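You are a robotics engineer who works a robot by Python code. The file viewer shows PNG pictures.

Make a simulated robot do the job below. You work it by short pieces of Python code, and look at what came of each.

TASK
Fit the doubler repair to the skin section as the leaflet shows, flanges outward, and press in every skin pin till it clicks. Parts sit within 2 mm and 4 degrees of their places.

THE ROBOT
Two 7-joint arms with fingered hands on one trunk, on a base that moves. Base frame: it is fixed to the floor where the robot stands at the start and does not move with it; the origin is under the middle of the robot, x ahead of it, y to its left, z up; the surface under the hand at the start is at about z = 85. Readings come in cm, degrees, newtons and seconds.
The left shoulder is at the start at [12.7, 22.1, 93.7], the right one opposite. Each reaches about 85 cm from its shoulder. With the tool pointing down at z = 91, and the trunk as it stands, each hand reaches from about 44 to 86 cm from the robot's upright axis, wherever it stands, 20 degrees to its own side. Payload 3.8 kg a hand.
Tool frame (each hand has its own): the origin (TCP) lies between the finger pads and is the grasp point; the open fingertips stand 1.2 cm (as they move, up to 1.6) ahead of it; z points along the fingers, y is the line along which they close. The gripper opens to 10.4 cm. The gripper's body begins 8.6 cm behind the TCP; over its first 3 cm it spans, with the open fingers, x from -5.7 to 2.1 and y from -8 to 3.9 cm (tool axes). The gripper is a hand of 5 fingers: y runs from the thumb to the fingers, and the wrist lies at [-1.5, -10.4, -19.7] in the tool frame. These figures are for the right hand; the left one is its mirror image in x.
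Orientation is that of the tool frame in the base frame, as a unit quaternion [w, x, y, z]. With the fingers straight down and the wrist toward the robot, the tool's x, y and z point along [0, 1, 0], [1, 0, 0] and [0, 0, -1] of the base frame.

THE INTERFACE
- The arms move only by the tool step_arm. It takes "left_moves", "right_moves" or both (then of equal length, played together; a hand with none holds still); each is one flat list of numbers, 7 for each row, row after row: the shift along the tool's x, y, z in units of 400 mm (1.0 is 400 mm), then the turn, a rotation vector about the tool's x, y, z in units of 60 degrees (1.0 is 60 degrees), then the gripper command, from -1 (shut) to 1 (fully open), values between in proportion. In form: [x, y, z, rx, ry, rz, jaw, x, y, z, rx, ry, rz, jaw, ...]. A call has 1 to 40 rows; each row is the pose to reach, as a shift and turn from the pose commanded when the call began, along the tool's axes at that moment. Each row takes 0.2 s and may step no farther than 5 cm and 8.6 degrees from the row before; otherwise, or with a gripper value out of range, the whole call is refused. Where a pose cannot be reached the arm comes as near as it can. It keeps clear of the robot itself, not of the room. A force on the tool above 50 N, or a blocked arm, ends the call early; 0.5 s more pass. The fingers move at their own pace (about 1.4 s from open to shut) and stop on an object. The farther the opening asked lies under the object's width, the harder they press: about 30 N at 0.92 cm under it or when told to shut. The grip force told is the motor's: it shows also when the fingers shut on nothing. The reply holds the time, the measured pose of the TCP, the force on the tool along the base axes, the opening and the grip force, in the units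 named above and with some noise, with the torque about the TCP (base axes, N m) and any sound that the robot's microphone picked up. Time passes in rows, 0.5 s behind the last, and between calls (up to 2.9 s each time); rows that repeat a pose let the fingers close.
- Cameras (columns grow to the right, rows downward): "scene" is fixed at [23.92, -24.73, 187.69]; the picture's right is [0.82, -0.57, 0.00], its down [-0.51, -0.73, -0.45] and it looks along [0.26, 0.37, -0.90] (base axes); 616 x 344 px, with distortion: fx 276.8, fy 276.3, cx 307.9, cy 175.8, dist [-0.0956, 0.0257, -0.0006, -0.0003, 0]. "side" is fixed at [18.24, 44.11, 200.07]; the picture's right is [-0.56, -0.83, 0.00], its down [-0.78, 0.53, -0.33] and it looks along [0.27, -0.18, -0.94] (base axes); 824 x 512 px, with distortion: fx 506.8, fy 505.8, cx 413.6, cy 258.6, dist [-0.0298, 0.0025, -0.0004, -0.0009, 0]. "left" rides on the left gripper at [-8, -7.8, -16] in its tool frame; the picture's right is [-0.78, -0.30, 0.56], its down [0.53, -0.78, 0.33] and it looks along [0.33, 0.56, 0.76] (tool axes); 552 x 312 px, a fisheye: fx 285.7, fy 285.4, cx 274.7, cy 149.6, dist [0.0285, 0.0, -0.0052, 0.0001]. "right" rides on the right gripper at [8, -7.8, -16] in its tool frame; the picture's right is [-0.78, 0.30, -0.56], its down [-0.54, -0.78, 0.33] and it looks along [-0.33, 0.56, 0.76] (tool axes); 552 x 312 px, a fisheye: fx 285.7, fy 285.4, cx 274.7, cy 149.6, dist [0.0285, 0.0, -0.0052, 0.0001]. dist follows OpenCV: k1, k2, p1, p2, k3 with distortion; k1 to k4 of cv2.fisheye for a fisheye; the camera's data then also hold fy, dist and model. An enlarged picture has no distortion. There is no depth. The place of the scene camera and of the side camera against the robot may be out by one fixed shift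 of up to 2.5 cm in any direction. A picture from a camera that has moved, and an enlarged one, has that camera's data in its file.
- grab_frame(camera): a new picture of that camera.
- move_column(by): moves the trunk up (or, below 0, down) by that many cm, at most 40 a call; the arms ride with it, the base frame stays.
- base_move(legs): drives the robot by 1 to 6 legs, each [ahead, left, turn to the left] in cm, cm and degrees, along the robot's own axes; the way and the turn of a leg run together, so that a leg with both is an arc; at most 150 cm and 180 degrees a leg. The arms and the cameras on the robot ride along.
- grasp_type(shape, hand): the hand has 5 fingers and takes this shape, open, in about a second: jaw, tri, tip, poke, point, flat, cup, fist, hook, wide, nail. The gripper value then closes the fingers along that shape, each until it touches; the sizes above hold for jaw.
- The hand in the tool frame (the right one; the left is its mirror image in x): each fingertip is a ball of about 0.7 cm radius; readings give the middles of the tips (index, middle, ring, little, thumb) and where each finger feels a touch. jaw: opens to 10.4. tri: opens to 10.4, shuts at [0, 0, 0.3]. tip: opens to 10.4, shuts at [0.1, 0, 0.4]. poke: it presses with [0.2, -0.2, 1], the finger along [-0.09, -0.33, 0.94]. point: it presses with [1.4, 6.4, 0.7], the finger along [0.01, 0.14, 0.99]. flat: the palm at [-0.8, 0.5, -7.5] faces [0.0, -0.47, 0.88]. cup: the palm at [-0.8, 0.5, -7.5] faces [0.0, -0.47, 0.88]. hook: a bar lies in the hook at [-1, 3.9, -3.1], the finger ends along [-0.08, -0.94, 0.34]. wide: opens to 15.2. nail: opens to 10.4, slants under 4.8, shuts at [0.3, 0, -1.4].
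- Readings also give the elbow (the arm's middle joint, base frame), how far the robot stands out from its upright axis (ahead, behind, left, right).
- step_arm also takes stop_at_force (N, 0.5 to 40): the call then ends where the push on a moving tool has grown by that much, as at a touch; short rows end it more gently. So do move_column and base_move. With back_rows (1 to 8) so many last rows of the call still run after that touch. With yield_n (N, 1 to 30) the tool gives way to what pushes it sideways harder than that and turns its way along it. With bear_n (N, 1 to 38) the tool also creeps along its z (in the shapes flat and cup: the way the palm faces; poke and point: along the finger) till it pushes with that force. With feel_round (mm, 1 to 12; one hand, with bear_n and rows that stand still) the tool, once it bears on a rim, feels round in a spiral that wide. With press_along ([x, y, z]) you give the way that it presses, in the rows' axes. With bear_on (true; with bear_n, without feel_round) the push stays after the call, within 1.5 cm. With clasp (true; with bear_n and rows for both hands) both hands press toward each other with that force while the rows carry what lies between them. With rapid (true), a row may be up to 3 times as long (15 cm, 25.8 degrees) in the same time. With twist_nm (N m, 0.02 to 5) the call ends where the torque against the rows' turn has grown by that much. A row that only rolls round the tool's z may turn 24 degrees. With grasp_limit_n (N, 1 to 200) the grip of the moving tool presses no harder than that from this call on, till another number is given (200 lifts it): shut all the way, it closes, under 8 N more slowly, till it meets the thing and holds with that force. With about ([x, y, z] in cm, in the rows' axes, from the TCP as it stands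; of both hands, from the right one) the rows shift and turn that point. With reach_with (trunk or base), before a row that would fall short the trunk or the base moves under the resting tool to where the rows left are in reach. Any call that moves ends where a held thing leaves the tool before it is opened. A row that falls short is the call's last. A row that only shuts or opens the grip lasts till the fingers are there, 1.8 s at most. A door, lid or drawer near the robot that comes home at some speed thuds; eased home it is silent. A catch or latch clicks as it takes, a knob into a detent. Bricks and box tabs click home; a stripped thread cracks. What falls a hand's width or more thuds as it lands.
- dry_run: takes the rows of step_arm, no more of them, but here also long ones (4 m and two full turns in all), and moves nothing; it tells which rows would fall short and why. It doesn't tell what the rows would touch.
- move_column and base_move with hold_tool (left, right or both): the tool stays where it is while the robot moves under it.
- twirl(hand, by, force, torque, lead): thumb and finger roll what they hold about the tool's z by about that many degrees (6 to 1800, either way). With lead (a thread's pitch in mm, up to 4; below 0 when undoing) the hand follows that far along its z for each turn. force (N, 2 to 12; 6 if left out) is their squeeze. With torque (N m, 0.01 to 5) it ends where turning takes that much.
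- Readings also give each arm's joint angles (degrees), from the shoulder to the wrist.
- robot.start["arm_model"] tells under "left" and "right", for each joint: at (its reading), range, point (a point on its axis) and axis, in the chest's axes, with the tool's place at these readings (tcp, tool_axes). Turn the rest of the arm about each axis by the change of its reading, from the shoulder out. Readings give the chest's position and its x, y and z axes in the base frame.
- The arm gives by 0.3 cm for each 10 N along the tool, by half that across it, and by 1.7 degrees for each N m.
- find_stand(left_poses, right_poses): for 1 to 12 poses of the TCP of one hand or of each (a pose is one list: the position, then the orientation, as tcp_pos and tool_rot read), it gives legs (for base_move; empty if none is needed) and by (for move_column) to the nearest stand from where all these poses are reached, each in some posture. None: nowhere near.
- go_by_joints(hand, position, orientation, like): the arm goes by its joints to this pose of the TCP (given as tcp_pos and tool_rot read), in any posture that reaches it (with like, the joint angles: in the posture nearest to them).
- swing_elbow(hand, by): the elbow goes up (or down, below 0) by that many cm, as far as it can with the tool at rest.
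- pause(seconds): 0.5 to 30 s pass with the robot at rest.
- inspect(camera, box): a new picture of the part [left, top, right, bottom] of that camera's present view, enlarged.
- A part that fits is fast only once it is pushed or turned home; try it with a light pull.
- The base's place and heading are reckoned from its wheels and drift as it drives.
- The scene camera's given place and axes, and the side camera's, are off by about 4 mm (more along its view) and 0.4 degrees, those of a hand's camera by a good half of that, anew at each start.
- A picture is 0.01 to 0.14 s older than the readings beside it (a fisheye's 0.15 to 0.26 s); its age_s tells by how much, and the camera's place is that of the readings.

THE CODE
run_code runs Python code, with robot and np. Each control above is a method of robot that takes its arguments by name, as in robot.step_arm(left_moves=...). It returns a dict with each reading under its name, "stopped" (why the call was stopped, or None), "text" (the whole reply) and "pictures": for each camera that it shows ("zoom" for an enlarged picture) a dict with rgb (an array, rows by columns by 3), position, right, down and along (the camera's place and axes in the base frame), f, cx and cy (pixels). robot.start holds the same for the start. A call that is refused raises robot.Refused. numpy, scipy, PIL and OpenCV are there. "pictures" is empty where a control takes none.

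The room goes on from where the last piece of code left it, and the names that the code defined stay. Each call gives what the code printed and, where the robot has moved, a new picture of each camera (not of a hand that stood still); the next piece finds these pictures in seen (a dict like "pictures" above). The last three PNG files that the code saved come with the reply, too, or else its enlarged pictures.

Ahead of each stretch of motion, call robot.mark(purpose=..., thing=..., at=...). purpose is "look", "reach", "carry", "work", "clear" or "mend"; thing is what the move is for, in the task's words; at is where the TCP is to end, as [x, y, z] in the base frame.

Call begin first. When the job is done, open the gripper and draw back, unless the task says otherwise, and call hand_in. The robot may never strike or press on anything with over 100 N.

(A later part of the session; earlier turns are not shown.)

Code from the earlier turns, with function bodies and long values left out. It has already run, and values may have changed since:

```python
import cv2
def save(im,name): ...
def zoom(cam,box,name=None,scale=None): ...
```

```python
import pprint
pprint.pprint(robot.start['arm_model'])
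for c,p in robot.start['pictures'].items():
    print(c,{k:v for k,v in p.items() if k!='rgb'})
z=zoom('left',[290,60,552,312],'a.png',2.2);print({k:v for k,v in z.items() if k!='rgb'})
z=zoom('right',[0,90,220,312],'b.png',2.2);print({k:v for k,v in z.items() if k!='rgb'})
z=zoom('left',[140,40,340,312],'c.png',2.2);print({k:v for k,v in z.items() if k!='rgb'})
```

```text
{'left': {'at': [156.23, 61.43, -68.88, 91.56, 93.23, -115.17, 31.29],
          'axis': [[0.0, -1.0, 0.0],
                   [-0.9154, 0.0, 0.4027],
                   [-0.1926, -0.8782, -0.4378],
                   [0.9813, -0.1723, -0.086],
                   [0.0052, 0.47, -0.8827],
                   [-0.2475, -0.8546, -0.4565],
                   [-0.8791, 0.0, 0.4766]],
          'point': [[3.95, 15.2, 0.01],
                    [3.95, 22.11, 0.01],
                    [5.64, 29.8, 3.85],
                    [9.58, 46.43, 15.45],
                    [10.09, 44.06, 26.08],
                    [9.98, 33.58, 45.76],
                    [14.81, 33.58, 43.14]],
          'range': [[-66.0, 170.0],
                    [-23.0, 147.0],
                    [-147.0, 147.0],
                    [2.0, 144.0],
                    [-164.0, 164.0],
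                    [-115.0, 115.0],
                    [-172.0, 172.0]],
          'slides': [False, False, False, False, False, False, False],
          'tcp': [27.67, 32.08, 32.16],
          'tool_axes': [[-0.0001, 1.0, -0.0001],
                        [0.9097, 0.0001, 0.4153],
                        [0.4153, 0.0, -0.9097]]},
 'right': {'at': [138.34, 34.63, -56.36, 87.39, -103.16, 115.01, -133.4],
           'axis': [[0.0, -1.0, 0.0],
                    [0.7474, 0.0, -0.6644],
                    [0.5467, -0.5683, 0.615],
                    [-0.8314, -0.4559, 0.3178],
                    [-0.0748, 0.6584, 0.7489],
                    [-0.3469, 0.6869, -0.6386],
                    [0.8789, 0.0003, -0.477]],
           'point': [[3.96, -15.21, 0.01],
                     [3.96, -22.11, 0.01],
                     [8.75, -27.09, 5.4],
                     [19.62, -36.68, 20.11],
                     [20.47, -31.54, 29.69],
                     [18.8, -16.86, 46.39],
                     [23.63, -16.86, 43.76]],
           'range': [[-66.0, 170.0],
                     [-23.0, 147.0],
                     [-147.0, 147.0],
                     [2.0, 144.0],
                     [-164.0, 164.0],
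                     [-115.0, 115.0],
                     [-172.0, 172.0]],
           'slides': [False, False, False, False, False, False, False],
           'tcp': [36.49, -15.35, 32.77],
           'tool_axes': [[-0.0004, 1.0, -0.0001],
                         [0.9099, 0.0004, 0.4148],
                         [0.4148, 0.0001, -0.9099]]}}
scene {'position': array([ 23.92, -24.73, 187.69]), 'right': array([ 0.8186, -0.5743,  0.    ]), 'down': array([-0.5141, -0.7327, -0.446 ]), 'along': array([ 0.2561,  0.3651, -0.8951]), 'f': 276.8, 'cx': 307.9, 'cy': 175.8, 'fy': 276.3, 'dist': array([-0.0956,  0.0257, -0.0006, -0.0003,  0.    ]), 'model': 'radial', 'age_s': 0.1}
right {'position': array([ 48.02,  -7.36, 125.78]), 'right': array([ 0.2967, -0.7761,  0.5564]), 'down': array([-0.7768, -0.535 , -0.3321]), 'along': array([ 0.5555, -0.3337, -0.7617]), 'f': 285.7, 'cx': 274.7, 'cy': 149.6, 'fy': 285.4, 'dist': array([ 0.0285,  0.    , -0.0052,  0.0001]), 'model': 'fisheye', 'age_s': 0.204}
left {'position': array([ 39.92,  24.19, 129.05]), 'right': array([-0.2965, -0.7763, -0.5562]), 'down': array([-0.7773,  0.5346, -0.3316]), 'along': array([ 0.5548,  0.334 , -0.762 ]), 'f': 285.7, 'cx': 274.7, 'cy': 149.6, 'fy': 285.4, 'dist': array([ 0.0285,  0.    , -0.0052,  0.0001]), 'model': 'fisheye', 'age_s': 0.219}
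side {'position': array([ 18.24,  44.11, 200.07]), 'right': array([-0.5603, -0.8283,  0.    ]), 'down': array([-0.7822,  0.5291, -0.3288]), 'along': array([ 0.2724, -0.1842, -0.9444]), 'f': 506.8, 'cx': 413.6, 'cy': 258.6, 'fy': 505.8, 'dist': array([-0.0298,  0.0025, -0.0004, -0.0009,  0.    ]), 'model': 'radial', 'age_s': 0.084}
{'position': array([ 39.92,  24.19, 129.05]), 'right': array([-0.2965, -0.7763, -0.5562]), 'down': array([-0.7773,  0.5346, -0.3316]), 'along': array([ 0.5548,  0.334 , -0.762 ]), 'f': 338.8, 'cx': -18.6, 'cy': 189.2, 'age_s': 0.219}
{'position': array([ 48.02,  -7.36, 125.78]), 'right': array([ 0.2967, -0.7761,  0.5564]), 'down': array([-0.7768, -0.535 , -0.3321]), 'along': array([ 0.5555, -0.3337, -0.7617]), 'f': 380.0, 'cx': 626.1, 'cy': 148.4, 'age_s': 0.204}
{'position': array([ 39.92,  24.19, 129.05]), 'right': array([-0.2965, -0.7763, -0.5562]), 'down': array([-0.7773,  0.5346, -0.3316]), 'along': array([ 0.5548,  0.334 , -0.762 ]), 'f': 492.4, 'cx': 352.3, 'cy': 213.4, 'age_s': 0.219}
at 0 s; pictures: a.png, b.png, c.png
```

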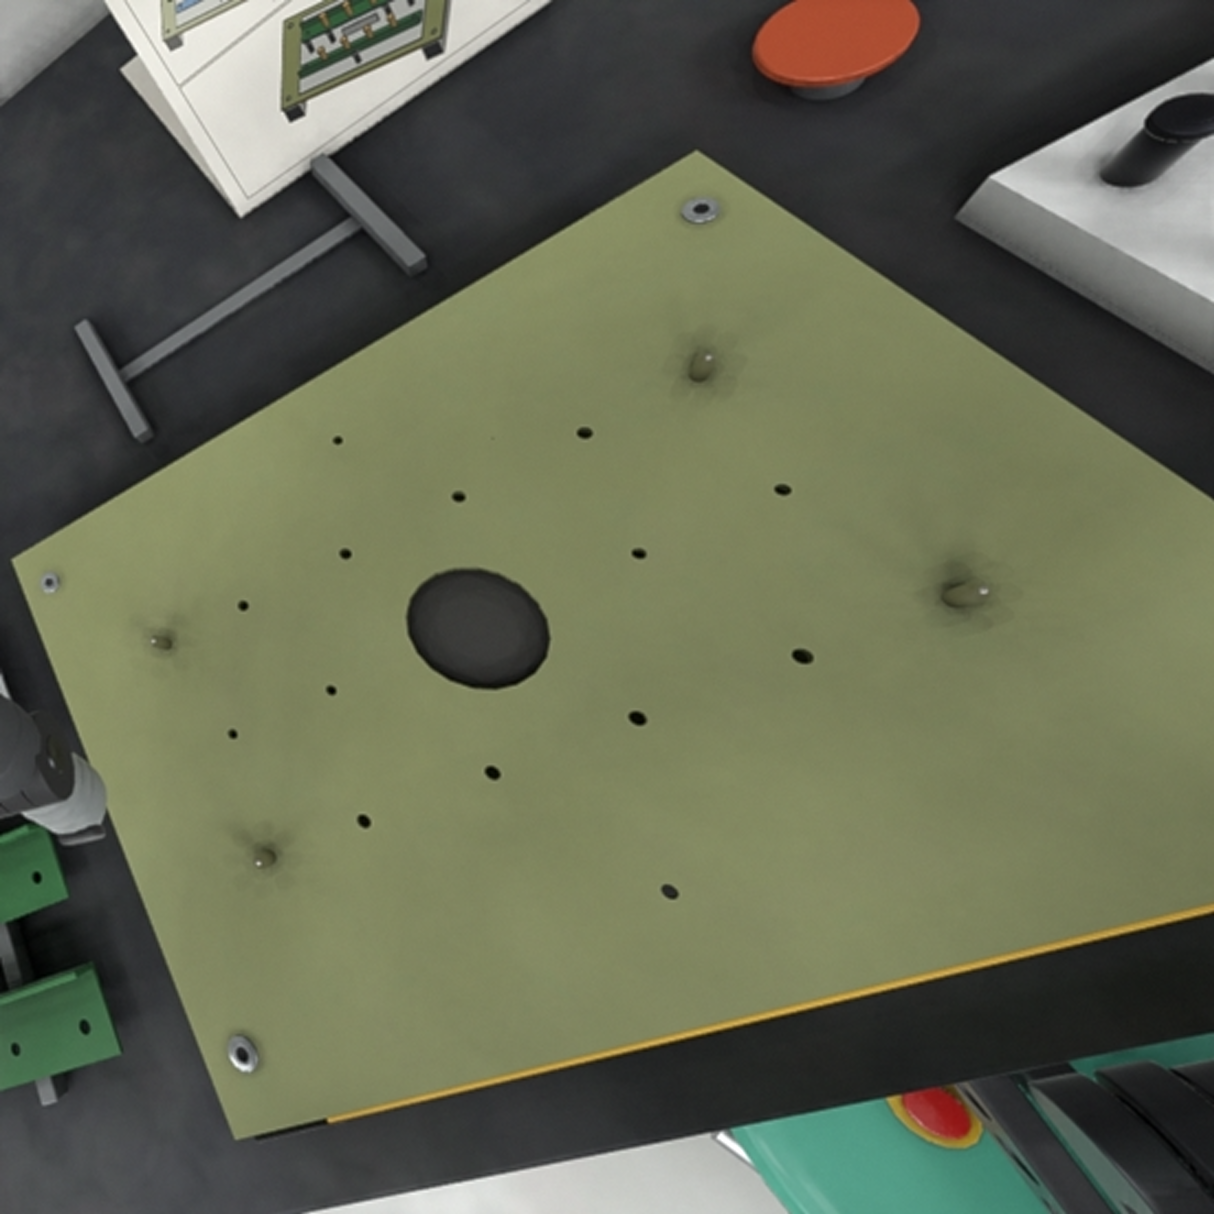

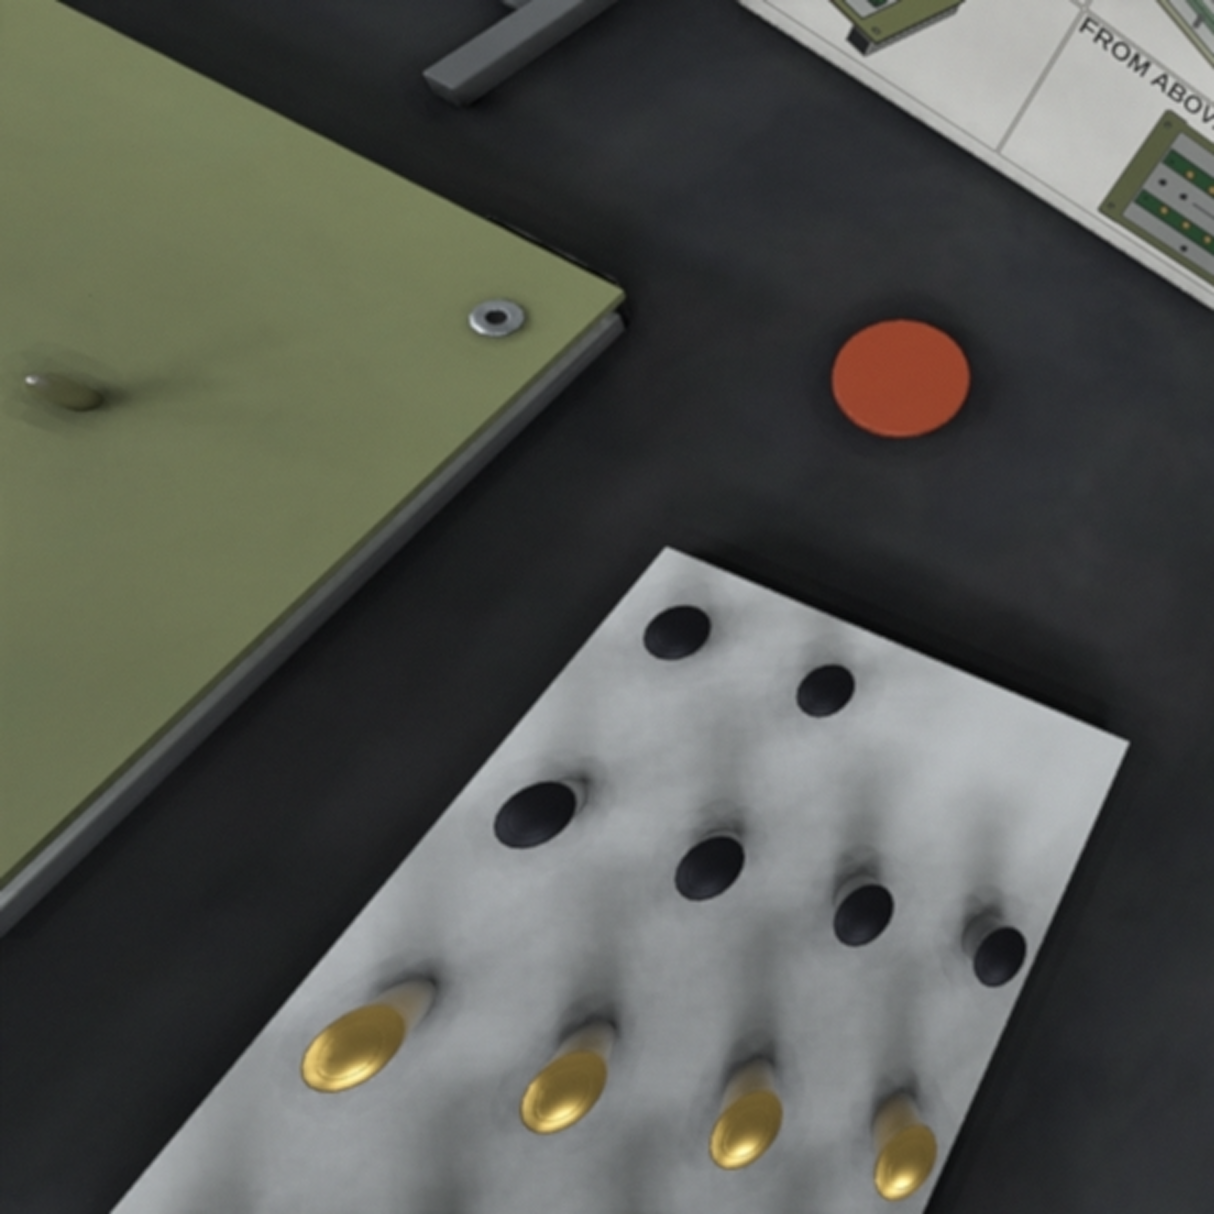

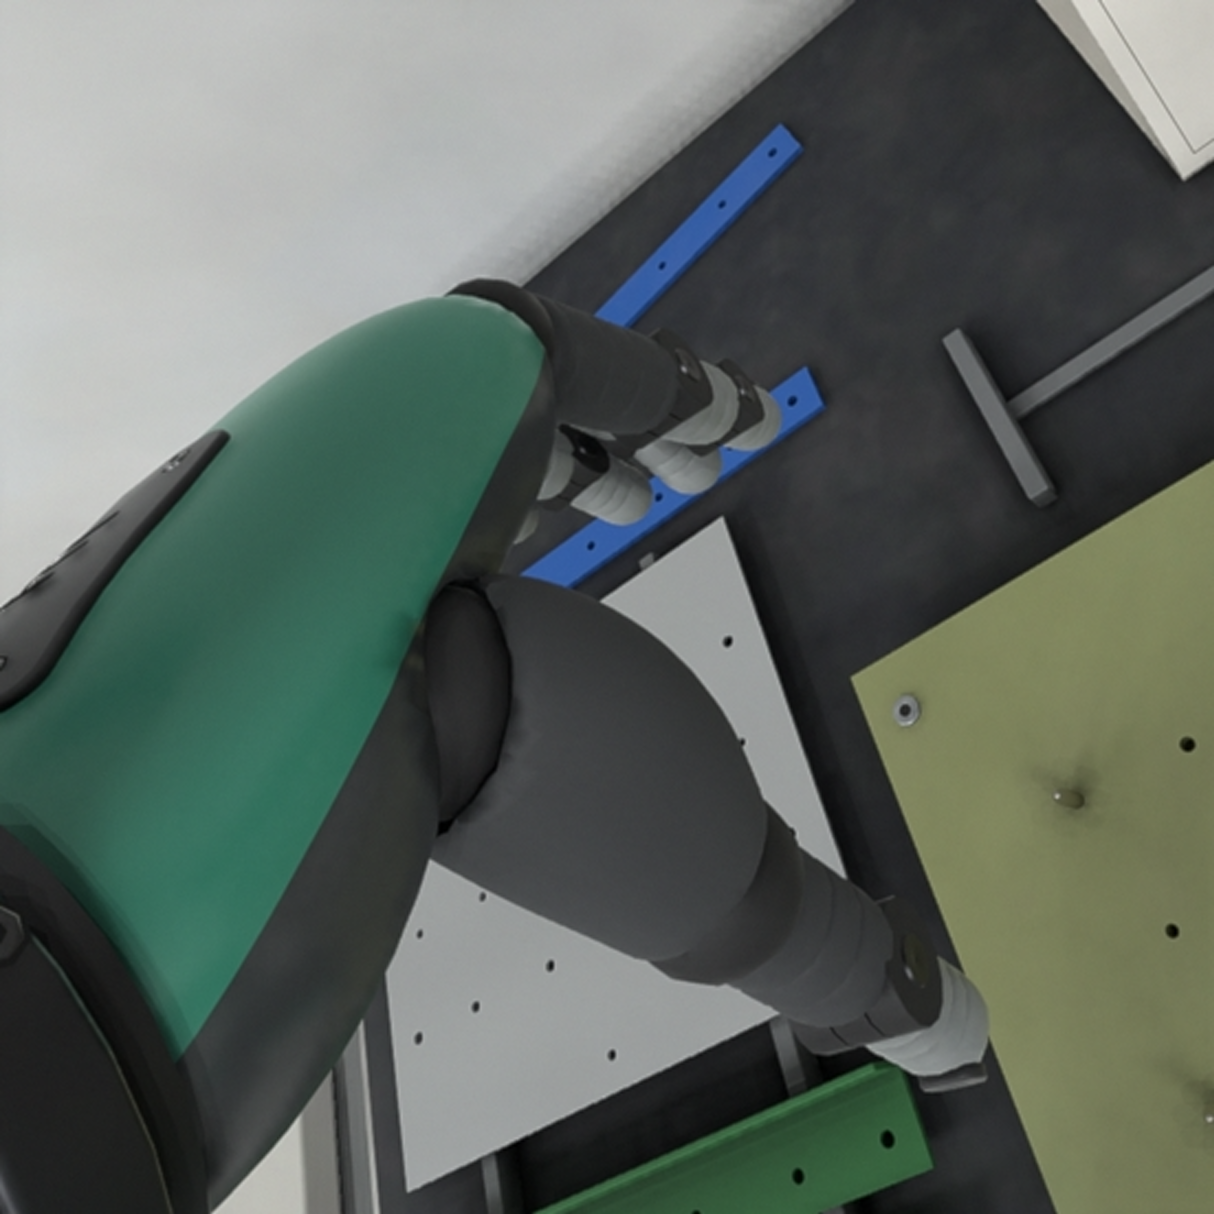

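```python
lib = r'''
import numpy as np, cv2
from PIL import Image
from scipy.spatial.transform import Rotation as Rot
from scipy.optimize import least_squares
np.set_printoptions(precision=3,suppress=True,linewidth=160)
def save(im,name): Image.fromarray(im).save(name)
def camR(p):
    R=np.array([p['right'],p['down'],p['along']],float).T
    u,s,vt=np.linalg.svd(R); return u@vt
def rawproj_n(p,Xc):
    Xc=np.atleast_2d(np.array(Xc,float))
    K=np.array([[p['f'],0,p['cx']],[0,p.get('fy',p['f']),p['cy']],[0,0,1.]])
    if p.get('model')=='fisheye':
        r=np.hypot(Xc[:,0],Xc[:,1]); th=np.arctan2(r,Xc[:,2]); d=p['dist']
        thd=th*(1+d[0]*th**2+d[1]*th**4+d[2]*th**6+d[3]*th**8)
        s=thd/np.maximum(r,1e-9)
        return np.c_[K[0,0]*Xc[:,0]*s+K[0,2],K[1,1]*Xc[:,1]*s+K[1,2]]
    if p.get('model')=='radial':
        uv,_=cv2.projectPoints(Xc.reshape(-1,1,3),np.zeros(3),np.zeros(3),K,np.array(p['dist'],float))
        return uv.reshape(-1,2)
    return np.c_[K[0,0]*Xc[:,0]/Xc[:,2]+K[0,2],K[1,1]*Xc[:,1]/Xc[:,2]+K[1,2]]
def unproj_n(p,uv):
    uv=np.atleast_2d(np.array(uv,float))
    K=np.array([[p['f'],0,p['cx']],[0,p.get('fy',p['f']),p['cy']],[0,0,1.]])
    if p.get('model')=='fisheye':
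        n=cv2.fisheye.undistortPoints(uv.reshape(-1,1,2),K,np.array(p['dist'],float)).reshape(-1,2)
    elif p.get('model')=='radial':
        n=cv2.undistortPoints(uv.reshape(-1,1,2),K,np.array(p['dist'],float)).reshape(-1,2)
    else:
        n=np.c_[(uv[:,0]-K[0,2])/K[0,0],(uv[:,1]-K[1,2])/K[1,1]]
    v=np.c_[n,np.ones(len(n))]
    return v/np.linalg.norm(v,axis=1)[:,None]
CORR={c:np.zeros(6) for c in ['scene','side','left','right']}
def campose(cam,p,corr=None):
    c=CORR[cam] if corr is None else corr
    R=camR(p); return np.array(p['position'],float)+R@c[:3], R@Rot.from_rotvec(c[3:]).as_matrix()
def proj(cam,p,X):
    t,R=campose(cam,p); return rawproj_n(p,(np.atleast_2d(X)-t)@R)
def ray(cam,p,uv):
    t,R=campose(cam,p); return t,unproj_n(p,uv)@R.T
def onz(cam,p,uv,z):
    t,d=ray(cam,p,uv); return t+d*((z-t[2])/d[:,2])[:,None]
def tri(rays):
    A=np.zeros((3,3));b=np.zeros(3)
    for t,d in rays:
        d=np.ravel(d); M=np.eye(3)-np.outer(d,d); A+=M; b+=M@t
    X=np.linalg.solve(A,b)
    return X,[float(np.linalg.norm(np.cross(X-t,np.ravel(d)))) for t,d in rays]
'''
open('lib1.py','w').write(lib); exec(lib)
S=robot.start['pictures']
# manual picks in the raw frames via earlier zooms
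zs=zoom('scene',[220,120,340,230]); zl=zoom('left',[290,60,552,312]); zr=zoom('right',[0,90,220,312]); zd=zoom('side',[455,150,620,280])
def up(uv,s): return (np.array(uv,float)+0.5)/s-0.5
pts={'scrFR':{'scene':(991,476),'left':(701,209),'right':(496,317),'side':(188,386)},
     'scrFL':{'scene':(662,67),'left':(49,582)},
     'scrNL':{'scene':(351,241),'left':(241,1054)},
     'hR2':{'scene':(773,505),'left':(783,490),'side':(238,712)},
     'hR1':{'scene':(723,438),'left':(639,553),'side':(120,789)}}
Z={'scene':(zs,2.2),'left':(zl,2.2),'right':(zr,2.2),'side':(zd,1.7)}
for k,v in pts.items():
    rs={c:ray(c,Z[c][0],up(uv,Z[c][1])) for c,uv in v.items()}
    print(k,tri(list(rs.values())))
    if 'right' in rs: print('  hands',tri([rs['left'],rs['right']]))
    if 'side' in rs: print('  fixed',tri([rs['scene'],rs['side']]))
```

```text
scrFR (array([54.411,  6.017, 90.586]), [0.6393732515270483, 0.5068607066532269, 0.5291972770570662, 0.287617539052405])
  hands (array([54.806,  5.622, 90.417]), [0.16598241826715562, 0.16598241826712487])
  fixed (array([53.967,  6.375, 90.931]), [0.10558350059510878, 0.10558350059511268])
scrFL (array([52.359, 37.235, 96.056]), [0.24375533451407858, 0.24375533451410478])
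scrNL (array([32.413, 40.298, 90.107]), [0.8474691483820392, 0.8474691483820256])
hR2 (array([43.346, 11.852, 90.924]), [0.43957351175914744, 0.7489703080472015, 0.3663842507448581])
  fixed (array([43.085, 12.056, 90.556]), [0.10528802395562031, 0.10528802395561021])
hR1 (array([43.322, 16.796, 91.001]), [0.47784904357459107, 0.8236976022079912, 0.4171129672099092])
  fixed (array([43.053, 17.08 , 90.628]), [0.12343129767938116, 0.12343129767937037])
at 0 s; pictures: 017_zoom.png, 018_zoom.png, 019_zoom.png
```

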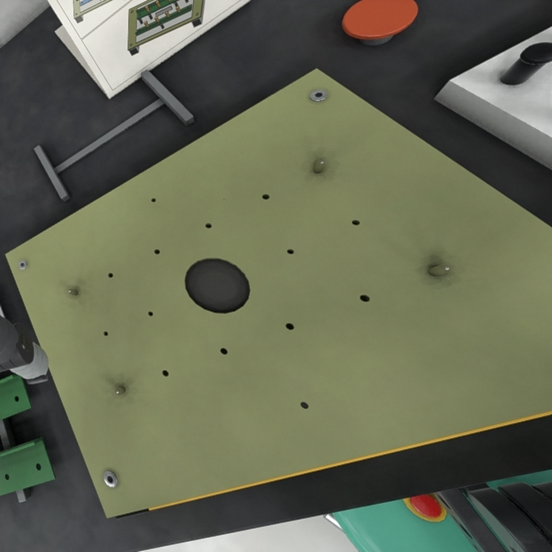

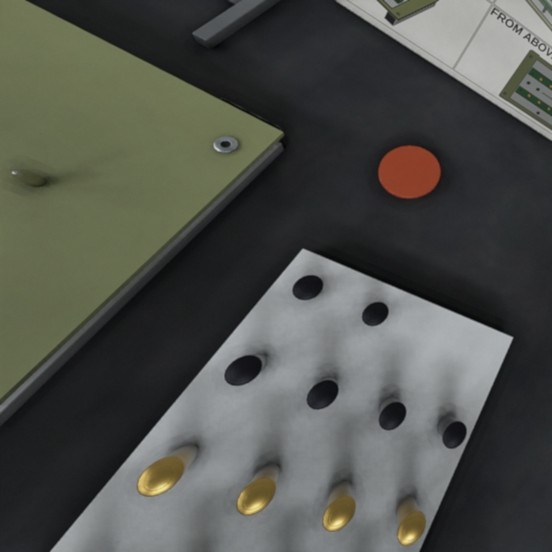

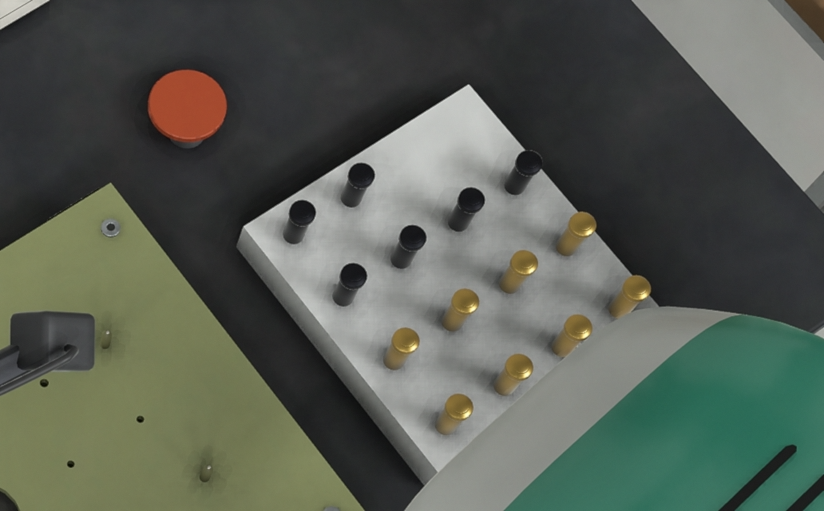

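```python
lib2 = r'''
SIZE={'scene':(616,344),'side':(824,512),'left':(552,312),'right':(552,312)}
CUR={}
def refresh(*cams):
    for c in cams: CUR[c]=robot.grab_frame(camera=c)['pictures'][c]
def zoomat(cam,X,half,minpx=None):
    """zoom picture that covers a cube of half size about X"""
    p=CUR[cam]; X=np.array(X,float); h=np.ones(3)*half if np.isscalar(half) else np.array(half,float)
    C=np.array([[a,b,c] for a in(-1,0,1) for b in(-1,0,1) for c in(-1,1)])*h+X
    uv=proj(cam,p,C); W,H=SIZE[cam]
    l,t=uv.min(0); r,b=uv.max(0)
    m=minpx or 30
    if r-l<m: c=(l+r)/2; l,r=c-m/2,c+m/2
    if b-t<m: c=(t+b)/2; t,b=c-m/2,c+m/2
    box=[int(max(0,l)),int(max(0,t)),int(min(W,r+1)),int(min(H,b+1))]
    if box[2]-box[0]<8 or box[3]-box[1]<8: return None
    z=robot.inspect(camera=cam,box=box)['pictures']['zoom']; z['cam']=cam
    return z
def topview(z,X,hx,hy=None,res=0.02,cam=None):
    """image with up=+x, left=+y at height X[2]"""
    cam=cam or z['cam']; hy=hy or hx
    nx=int(round(2*hx/res)); ny=int(round(2*hy/res))
    gx=X[0]+hx-(np.arange(nx)+.5)*res; gy=X[1]+hy-(np.arange(ny)+.5)*res
    GX,GY=np.meshgrid(gx,gy,indexing='ij')
    P=np.c_[GX.ravel(),GY.ravel(),np.full(GX.size,X[2])]
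    uv=proj(cam,z,P).astype(np.float32).reshape(nx,ny,2)
    im=cv2.remap(z['rgb'],uv[...,0],uv[...,1],cv2.INTER_CUBIC,borderValue=(255,0,255))
    return im,GX,GY
def grid(im,GX,GY,step=1.0,col=(255,255,0)):
    im=im.copy(); gx=GX[:,0]; gy=GY[0]
    for v in np.arange(np.ceil(gx.min()/step)*step,gx.max(),step):
        i=int(np.argmin(abs(gx-v))); im[i,::4]=col; cv2.putText(im,'%g'%round(v,2),(2,i-2),0,0.4,col,1)
    for v in np.arange(np.ceil(gy.min()/step)*step,gy.max(),step):
        j=int(np.argmin(abs(gy-v))); im[::4,j]=col; cv2.putText(im,'%g'%round(v,2),(j+2,12),0,0.4,col,1)
    return im
def tile(ims,n,size=None):
    if size: ims=[cv2.resize(i,(size,size),interpolation=cv2.INTER_CUBIC) for i in ims]
    h=max(i.shape[0] for i in ims); w=max(i.shape[1] for i in ims)
    out=np.zeros((h*((len(ims)+n-1)//n),w*min(n,len(ims)),3),np.uint8)
    for k,i in enumerate(ims): out[(k//n)*h:(k//n)*h+i.shape[0],(k%n)*w:(k%n)*w+i.shape[1]]=i
    return out
'''
open('lib2.py','w').write(lib2); exec(lib2)
refresh('scene','side','left','right')
for c in CUR: print(c,CUR[c]['position'],CUR[c]['along'])
X=[44,24,90.4]
ims=[]
for c,n in [('scene','a'),('left','b'),('side','c')]:
    z=zoomat(c,X,[15,20,0.1])
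    im,GX,GY=topview(z,X,15,21,0.035)
    save(grid(im,GX,GY,5),n+'.png')
```

```text
scene [ 23.92 -24.73 187.69] [ 0.256  0.365 -0.895]
side [ 18.24  44.11 200.07] [ 0.272 -0.184 -0.944]
left [ 39.92  24.19 129.05] [ 0.555  0.334 -0.762]
right [ 48.02  -7.36 125.78] [ 0.555 -0.334 -0.762]
at 0 s; pictures: a.png, b.png, c.png
```

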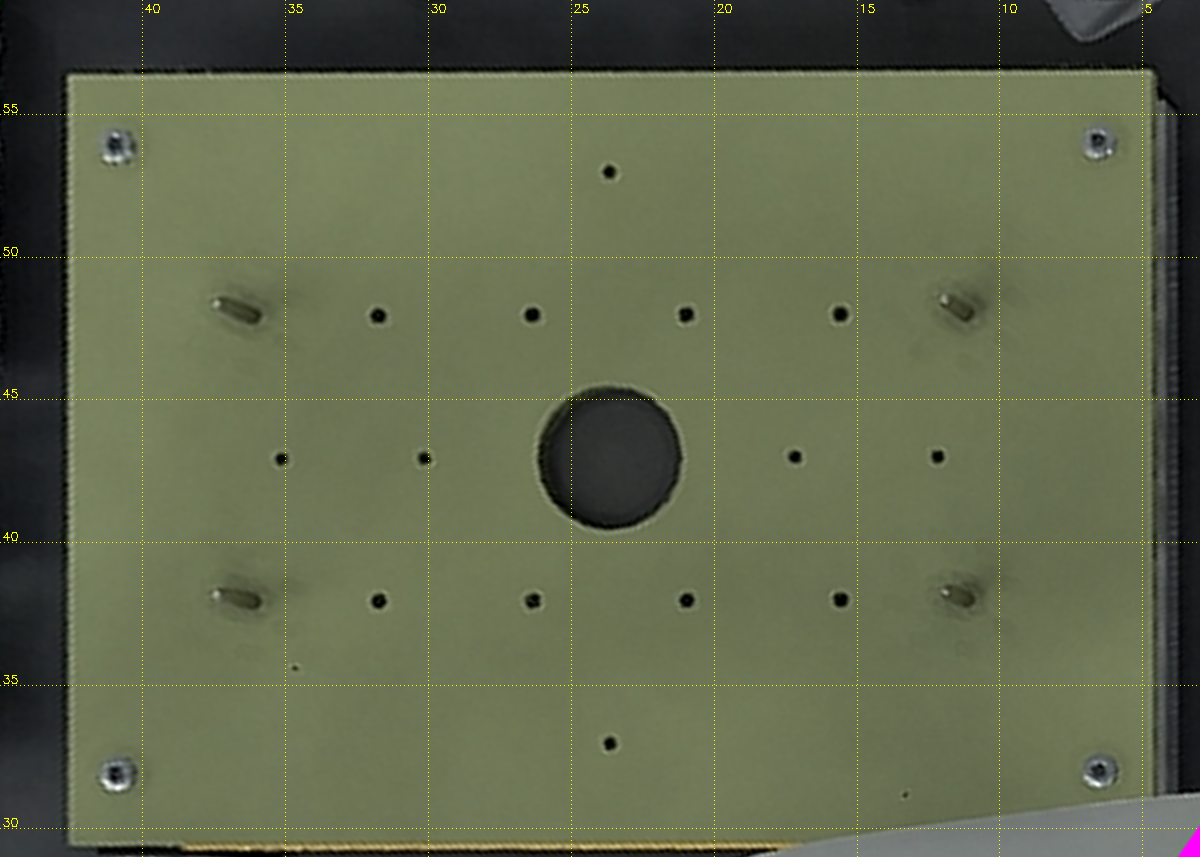

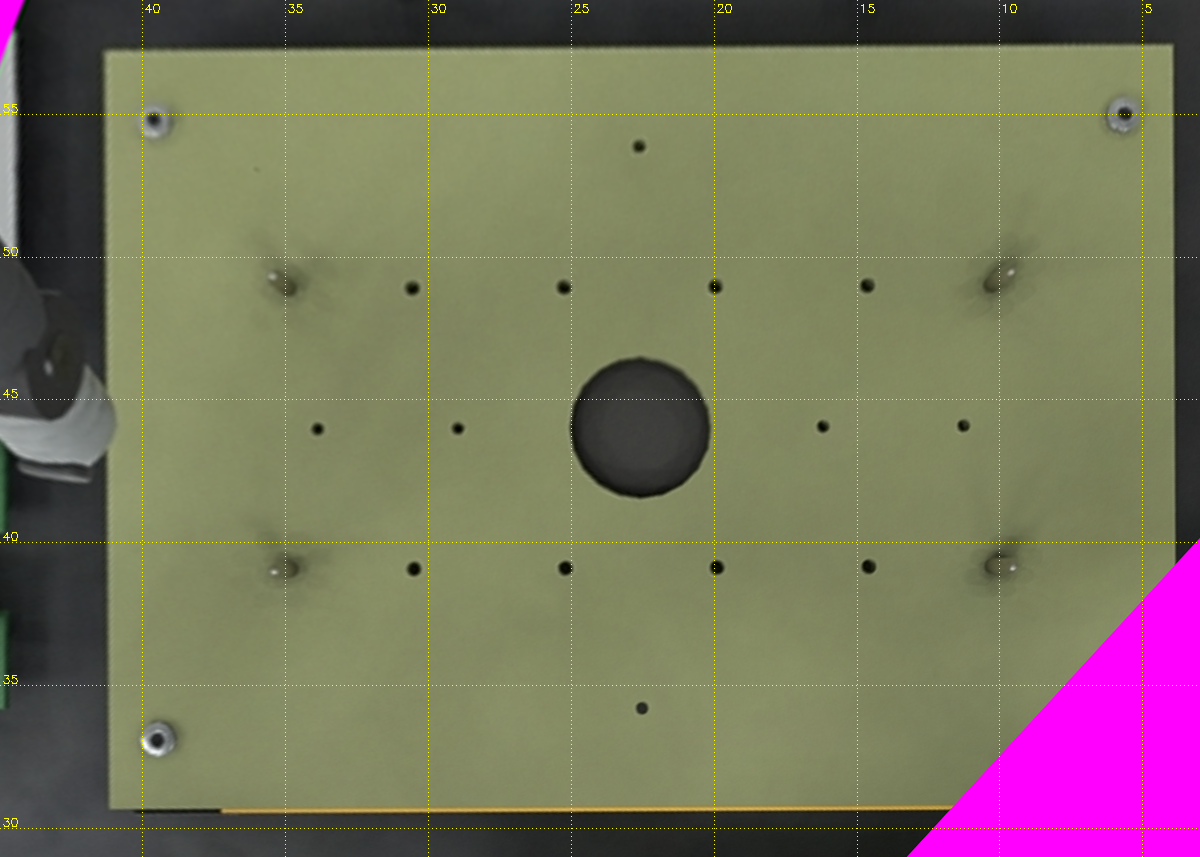

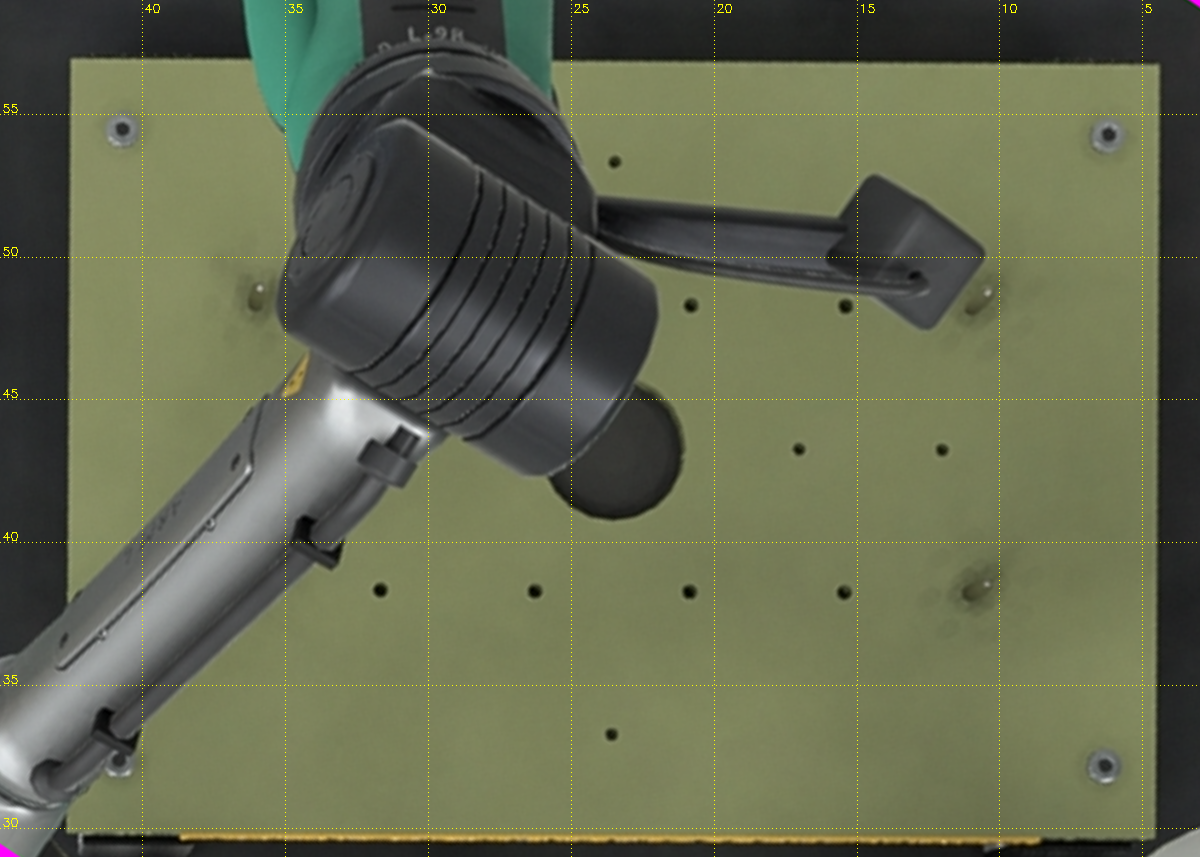

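```python
lib3 = r'''
def blob(z,X,half=0.7,res=0.01,rmin=0.12,rmax=0.45,dark=True,chan=None):
    im,GX,GY=topview(z,X,half,half,res)
    g=im.astype(np.float32).mean(2) if chan is None else chan(im.astype(np.float32))
    if ((im[...,0]==255)&(im[...,1]==0)).mean()>0.02: return None,im
    if not dark: g=255-g
    g=cv2.GaussianBlur(g,(0,0),0.02/res)
    bg=np.percentile(g,70); mn=np.percentile(g,1.5)
    if bg-mn<12: return None,im
    th=(bg+mn)/2
    n,lab,st,ce=cv2.connectedComponentsWithStats((g<th).astype(np.uint8))
    best=None
    for i in range(1,n):
        a=st[i,4]*res*res; r=np.sqrt(a/np.pi)
        if not rmin<r<rmax: continue
        if st[i,0]==0 or st[i,1]==0 or st[i,0]+st[i,2]==g.shape[1] or st[i,1]+st[i,3]==g.shape[0]: continue
        if not 0.75<st[i,2]/st[i,3]<1.33: continue
        if st[i,4]<0.68*st[i,2]*st[i,3]: continue
        d=np.hypot(*(ce[i]-np.array(g.shape[::-1])/2))
        if best is None or d<best[0]: best=(d,i,r)
    if best is None: return None,im
    m=lab==best[1]
    P=np.array([GX[m].mean(),GY[m].mean(),X[2]])
    im=im.copy(); cv2.circle(im,(int(round(ce[best[1]][0]*16)),int(round(ce[best[1]][1]*16))),int(best[2]/res*16),(255,0,0),1,cv2.LINE_AA,4)
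    return (P,best[2]),im
def mkobs(z,P,fid,tag=None,**kw):
    cam=z['cam']; t,R=campose(cam,z); v=(P-t)@R
    d=dict(cam=cam,p={k:z[k] for k in('position','right','down','along')},v=v/np.linalg.norm(v),id=fid,tag=tag); d.update(kw); return d
def obsray(o,corr=None):
    t,R=campose(o['cam'],o['p'],corr); return t,R@o['v']
def obsz(o,zz):
    t,d=obsray(o); return t+d*(zz-t[2])/d[2]
def findholes(cam,pts,tag=None,half=0.7,group=True,**kw):
    """pts: dict id->guess"""
    out=[];ims=[];cache=[]
    W,H=SIZE[cam]
    for k,X in pts.items():
        X=np.array(X,float)
        t,R=campose(cam,CUR[cam])
        if ((X-t)@R)[2]<1: continue
        uv=proj(cam,CUR[cam],X)[0]
        if not(3<uv[0]<W-3 and 3<uv[1]<H-3): continue
        z=None
        C=np.array([[a,b,0] for a in(-1,1) for b in(-1,1)])*half*1.2+X
        for zz in cache:
            q=proj(cam,zz,C); h,w=zz['rgb'].shape[:2]
            if (q>2).all() and (q[:,0]<w-2).all() and (q[:,1]<h-2).all(): z=zz;break
        if z is None:
            z=zoomat(cam,X,[half*1.3,half*1.3,0.05],minpx=min(W,H)/6.2)
            if z is None: continue
            cache.append(z)
        r,im=blob(z,X,half,**kw)
        im=im.copy(); cv2.putText(im,str(k),(2,12),0,0.4,(255,255,0),1); ims.append(im)
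        if r is not None: out.append(mkobs(z,r[0],k,tag,r=r[1],P=r[0]))
    return out,ims
def Rz(a): 
    a=np.radians(a); return np.array([[np.cos(a),-np.sin(a),0],[np.sin(a),np.cos(a),0],[0,0,1.]])
'''
open('lib3.py','w').write(lib3); exec(lib3)
SK={'F0':(10,0),'N0':(-10,0),'M1':(0,11.5),'M2':(0,6.5),'M3':(0,-6.5),'M4':(0,-11.5)}
for i,y in enumerate([8.1,2.7,-2.7,-8.1]):
    SK['A%d'%(i+1)]=(5,y); SK['B%d'%(i+1)]=(-5,y)
OBS=[]
allims=[]
for cam,c,s in [('scene',(42.95,23.65),1),('side',(43.3,23.5),1),('left',(44.0,22.6),0.982)]:
    pts={k:[c[0]+v[0]*s,c[1]+v[1]*s,90.4] for k,v in SK.items()}
    o,ims=findholes(cam,pts,'t0'); OBS+=o; allims+=ims
    print(cam)
    for q in o: print('  ',q['id'],q['P'],round(q['r'],3), q['P'][:2]-np.array(c)-np.array(SK[q['id']])*s)
save(tile(allims,14,100),'a.png')
X=[48,58,86.3]
z=zoomat('side',X,[30,20,0.1]); im,GX,GY=topview(z,[50,58,86.3],35,22,0.06); save(grid(im,GX,GY,5),'b.png')
z=zoomat('scene',X,[30,20,0.1]); im,GX,GY=topview(z,[50,58,86.3],35,22,0.06); save(grid(im,GX,GY,5),'c.png')
```

```text
Traceback (most recent call last):
  File "code8", line 68, in <module>
    o,ims=findholes(cam,pts,'t0'); OBS+=o; allims+=ims
          ~~~~~~~~~^^^^^^^^^^^^^^
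TypeError: mkobs() got multiple values for argument 'P'
at 0 s; pictures: 027_zoom.png
```

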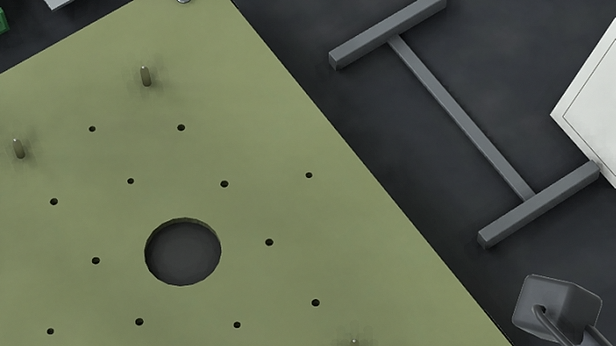

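```python
lib3=lib3.replace("def mkobs(z,P,fid,tag=None,**kw):","def mkobs(z,P,fid,tag=None,/,**kw):")
open('lib3.py','w').write(lib3); exec(lib3)
OBS=[]
allims=[]
for cam,c,s in [('scene',(42.95,23.65),1),('side',(43.3,23.5),1),('left',(44.0,22.6),0.982)]:
    pts={k:[c[0]+v[0]*s,c[1]+v[1]*s,90.4] for k,v in SK.items()}
    o,ims=findholes(cam,pts,'t0'); OBS+=o; allims+=ims
    print(cam)
    for q in o: print('  ',q['id'],q['P'],round(q['r'],3), q['P'][:2]-np.array(c)-np.array(SK[q['id']])*s)
save(tile(allims,14,100),'a.png')
X=[48,58,86.3]
z=zoomat('side',X,[30,20,0.1]); im,GX,GY=topview(z,[50,58,86.3],35,22,0.06); save(grid(im,GX,GY,5),'b.png')
z=zoomat('scene',X,[30,20,0.1]); im,GX,GY=topview(z,[50,58,86.3],35,22,0.06); save(grid(im,GX,GY,5),'c.png')
```

```text
scene
   F0 [52.952 23.614 90.4  ] 0.216 [ 0.002 -0.036]
   N0 [32.972 23.591 90.4  ] 0.218 [ 0.022 -0.059]
   M1 [42.929 35.069 90.4  ] 0.215 [-0.021 -0.081]
   M2 [42.939 30.084 90.4  ] 0.214 [-0.011 -0.066]
   M3 [42.979 17.106 90.4  ] 0.217 [ 0.029 -0.044]
   M4 [43.007 12.126 90.4  ] 0.217 [ 0.057 -0.024]
   A1 [47.931 31.687 90.4  ] 0.254 [-0.019 -0.063]
   B1 [37.943 31.667 90.4  ] 0.252 [-0.007 -0.083]
   A2 [47.947 26.297 90.4  ] 0.255 [-0.003 -0.053]
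   B2 [37.953 26.279 90.4  ] 0.256 [ 0.003 -0.071]
   A3 [47.97  20.907 90.4  ] 0.256 [ 0.02  -0.043]
   B3 [37.969 20.888 90.4  ] 0.255 [ 0.019 -0.062]
   A4 [47.983 15.519 90.4  ] 0.254 [ 0.033 -0.031]
   B4 [37.998 15.516 90.4  ] 0.258 [ 0.048 -0.034]
side
   F0 [53.281 23.476 90.4  ] 0.214 [-0.019 -0.024]
   N0 [33.246 23.588 90.4  ] 0.216 [-0.054  0.088]
   M3 [43.224 17.022 90.4  ] 0.211 [-0.076  0.022]
   M4 [43.202 12.01  90.4  ] 0.21 [-0.098  0.01 ]
   B1 [38.299 31.682 90.4  ] 0.251 [-0.001  0.082]
   B2 [38.266 26.271 90.4  ] 0.247 [-0.034  0.071]
   A3 [48.255 20.802 90.4  ] 0.249 [-0.045  0.002]
   B3 [38.239 20.86  90.4  ] 0.249 [-0.061  0.06 ]
   A4 [48.221 15.395 90.4  ] 0.247 [-0.079 -0.005]
   B4 [38.217 15.438 90.4  ] 0.25 [-0.083  0.038]
left
   F0 [53.821 22.629 90.4  ] 0.208 [0.001 0.029]
   N0 [34.189 22.523 90.4  ] 0.222 [ 0.009 -0.077]
   M1 [43.945 33.858 90.4  ] 0.211 [-0.055 -0.035]
   M2 [43.971 28.953 90.4  ] 0.212 [-0.029 -0.03 ]
   M3 [44.04  16.202 90.4  ] 0.207 [ 0.04  -0.015]
   M4 [44.072 11.287 90.4  ] 0.205 [ 0.072 -0.02 ]
   A1 [48.868 30.55  90.4  ] 0.249 [-0.042 -0.004]
   B1 [39.055 30.494 90.4  ] 0.254 [-0.035 -0.061]
   A2 [48.897 25.253 90.4  ] 0.25 [-0.013  0.002]
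   B2 [39.094 25.199 90.4  ] 0.256 [ 0.004 -0.053]
   A3 [48.923 19.957 90.4  ] 0.247 [0.013 0.009]
   B3 [39.119 19.906 90.4  ] 0.252 [ 0.029 -0.043]
   A4 [48.962 14.656 90.4  ] 0.245 [0.052 0.01 ]
   B4 [39.146 14.601 90.4  ] 0.249 [ 0.056 -0.045]
at 0 s; pictures: a.png, b.png, c.png
```

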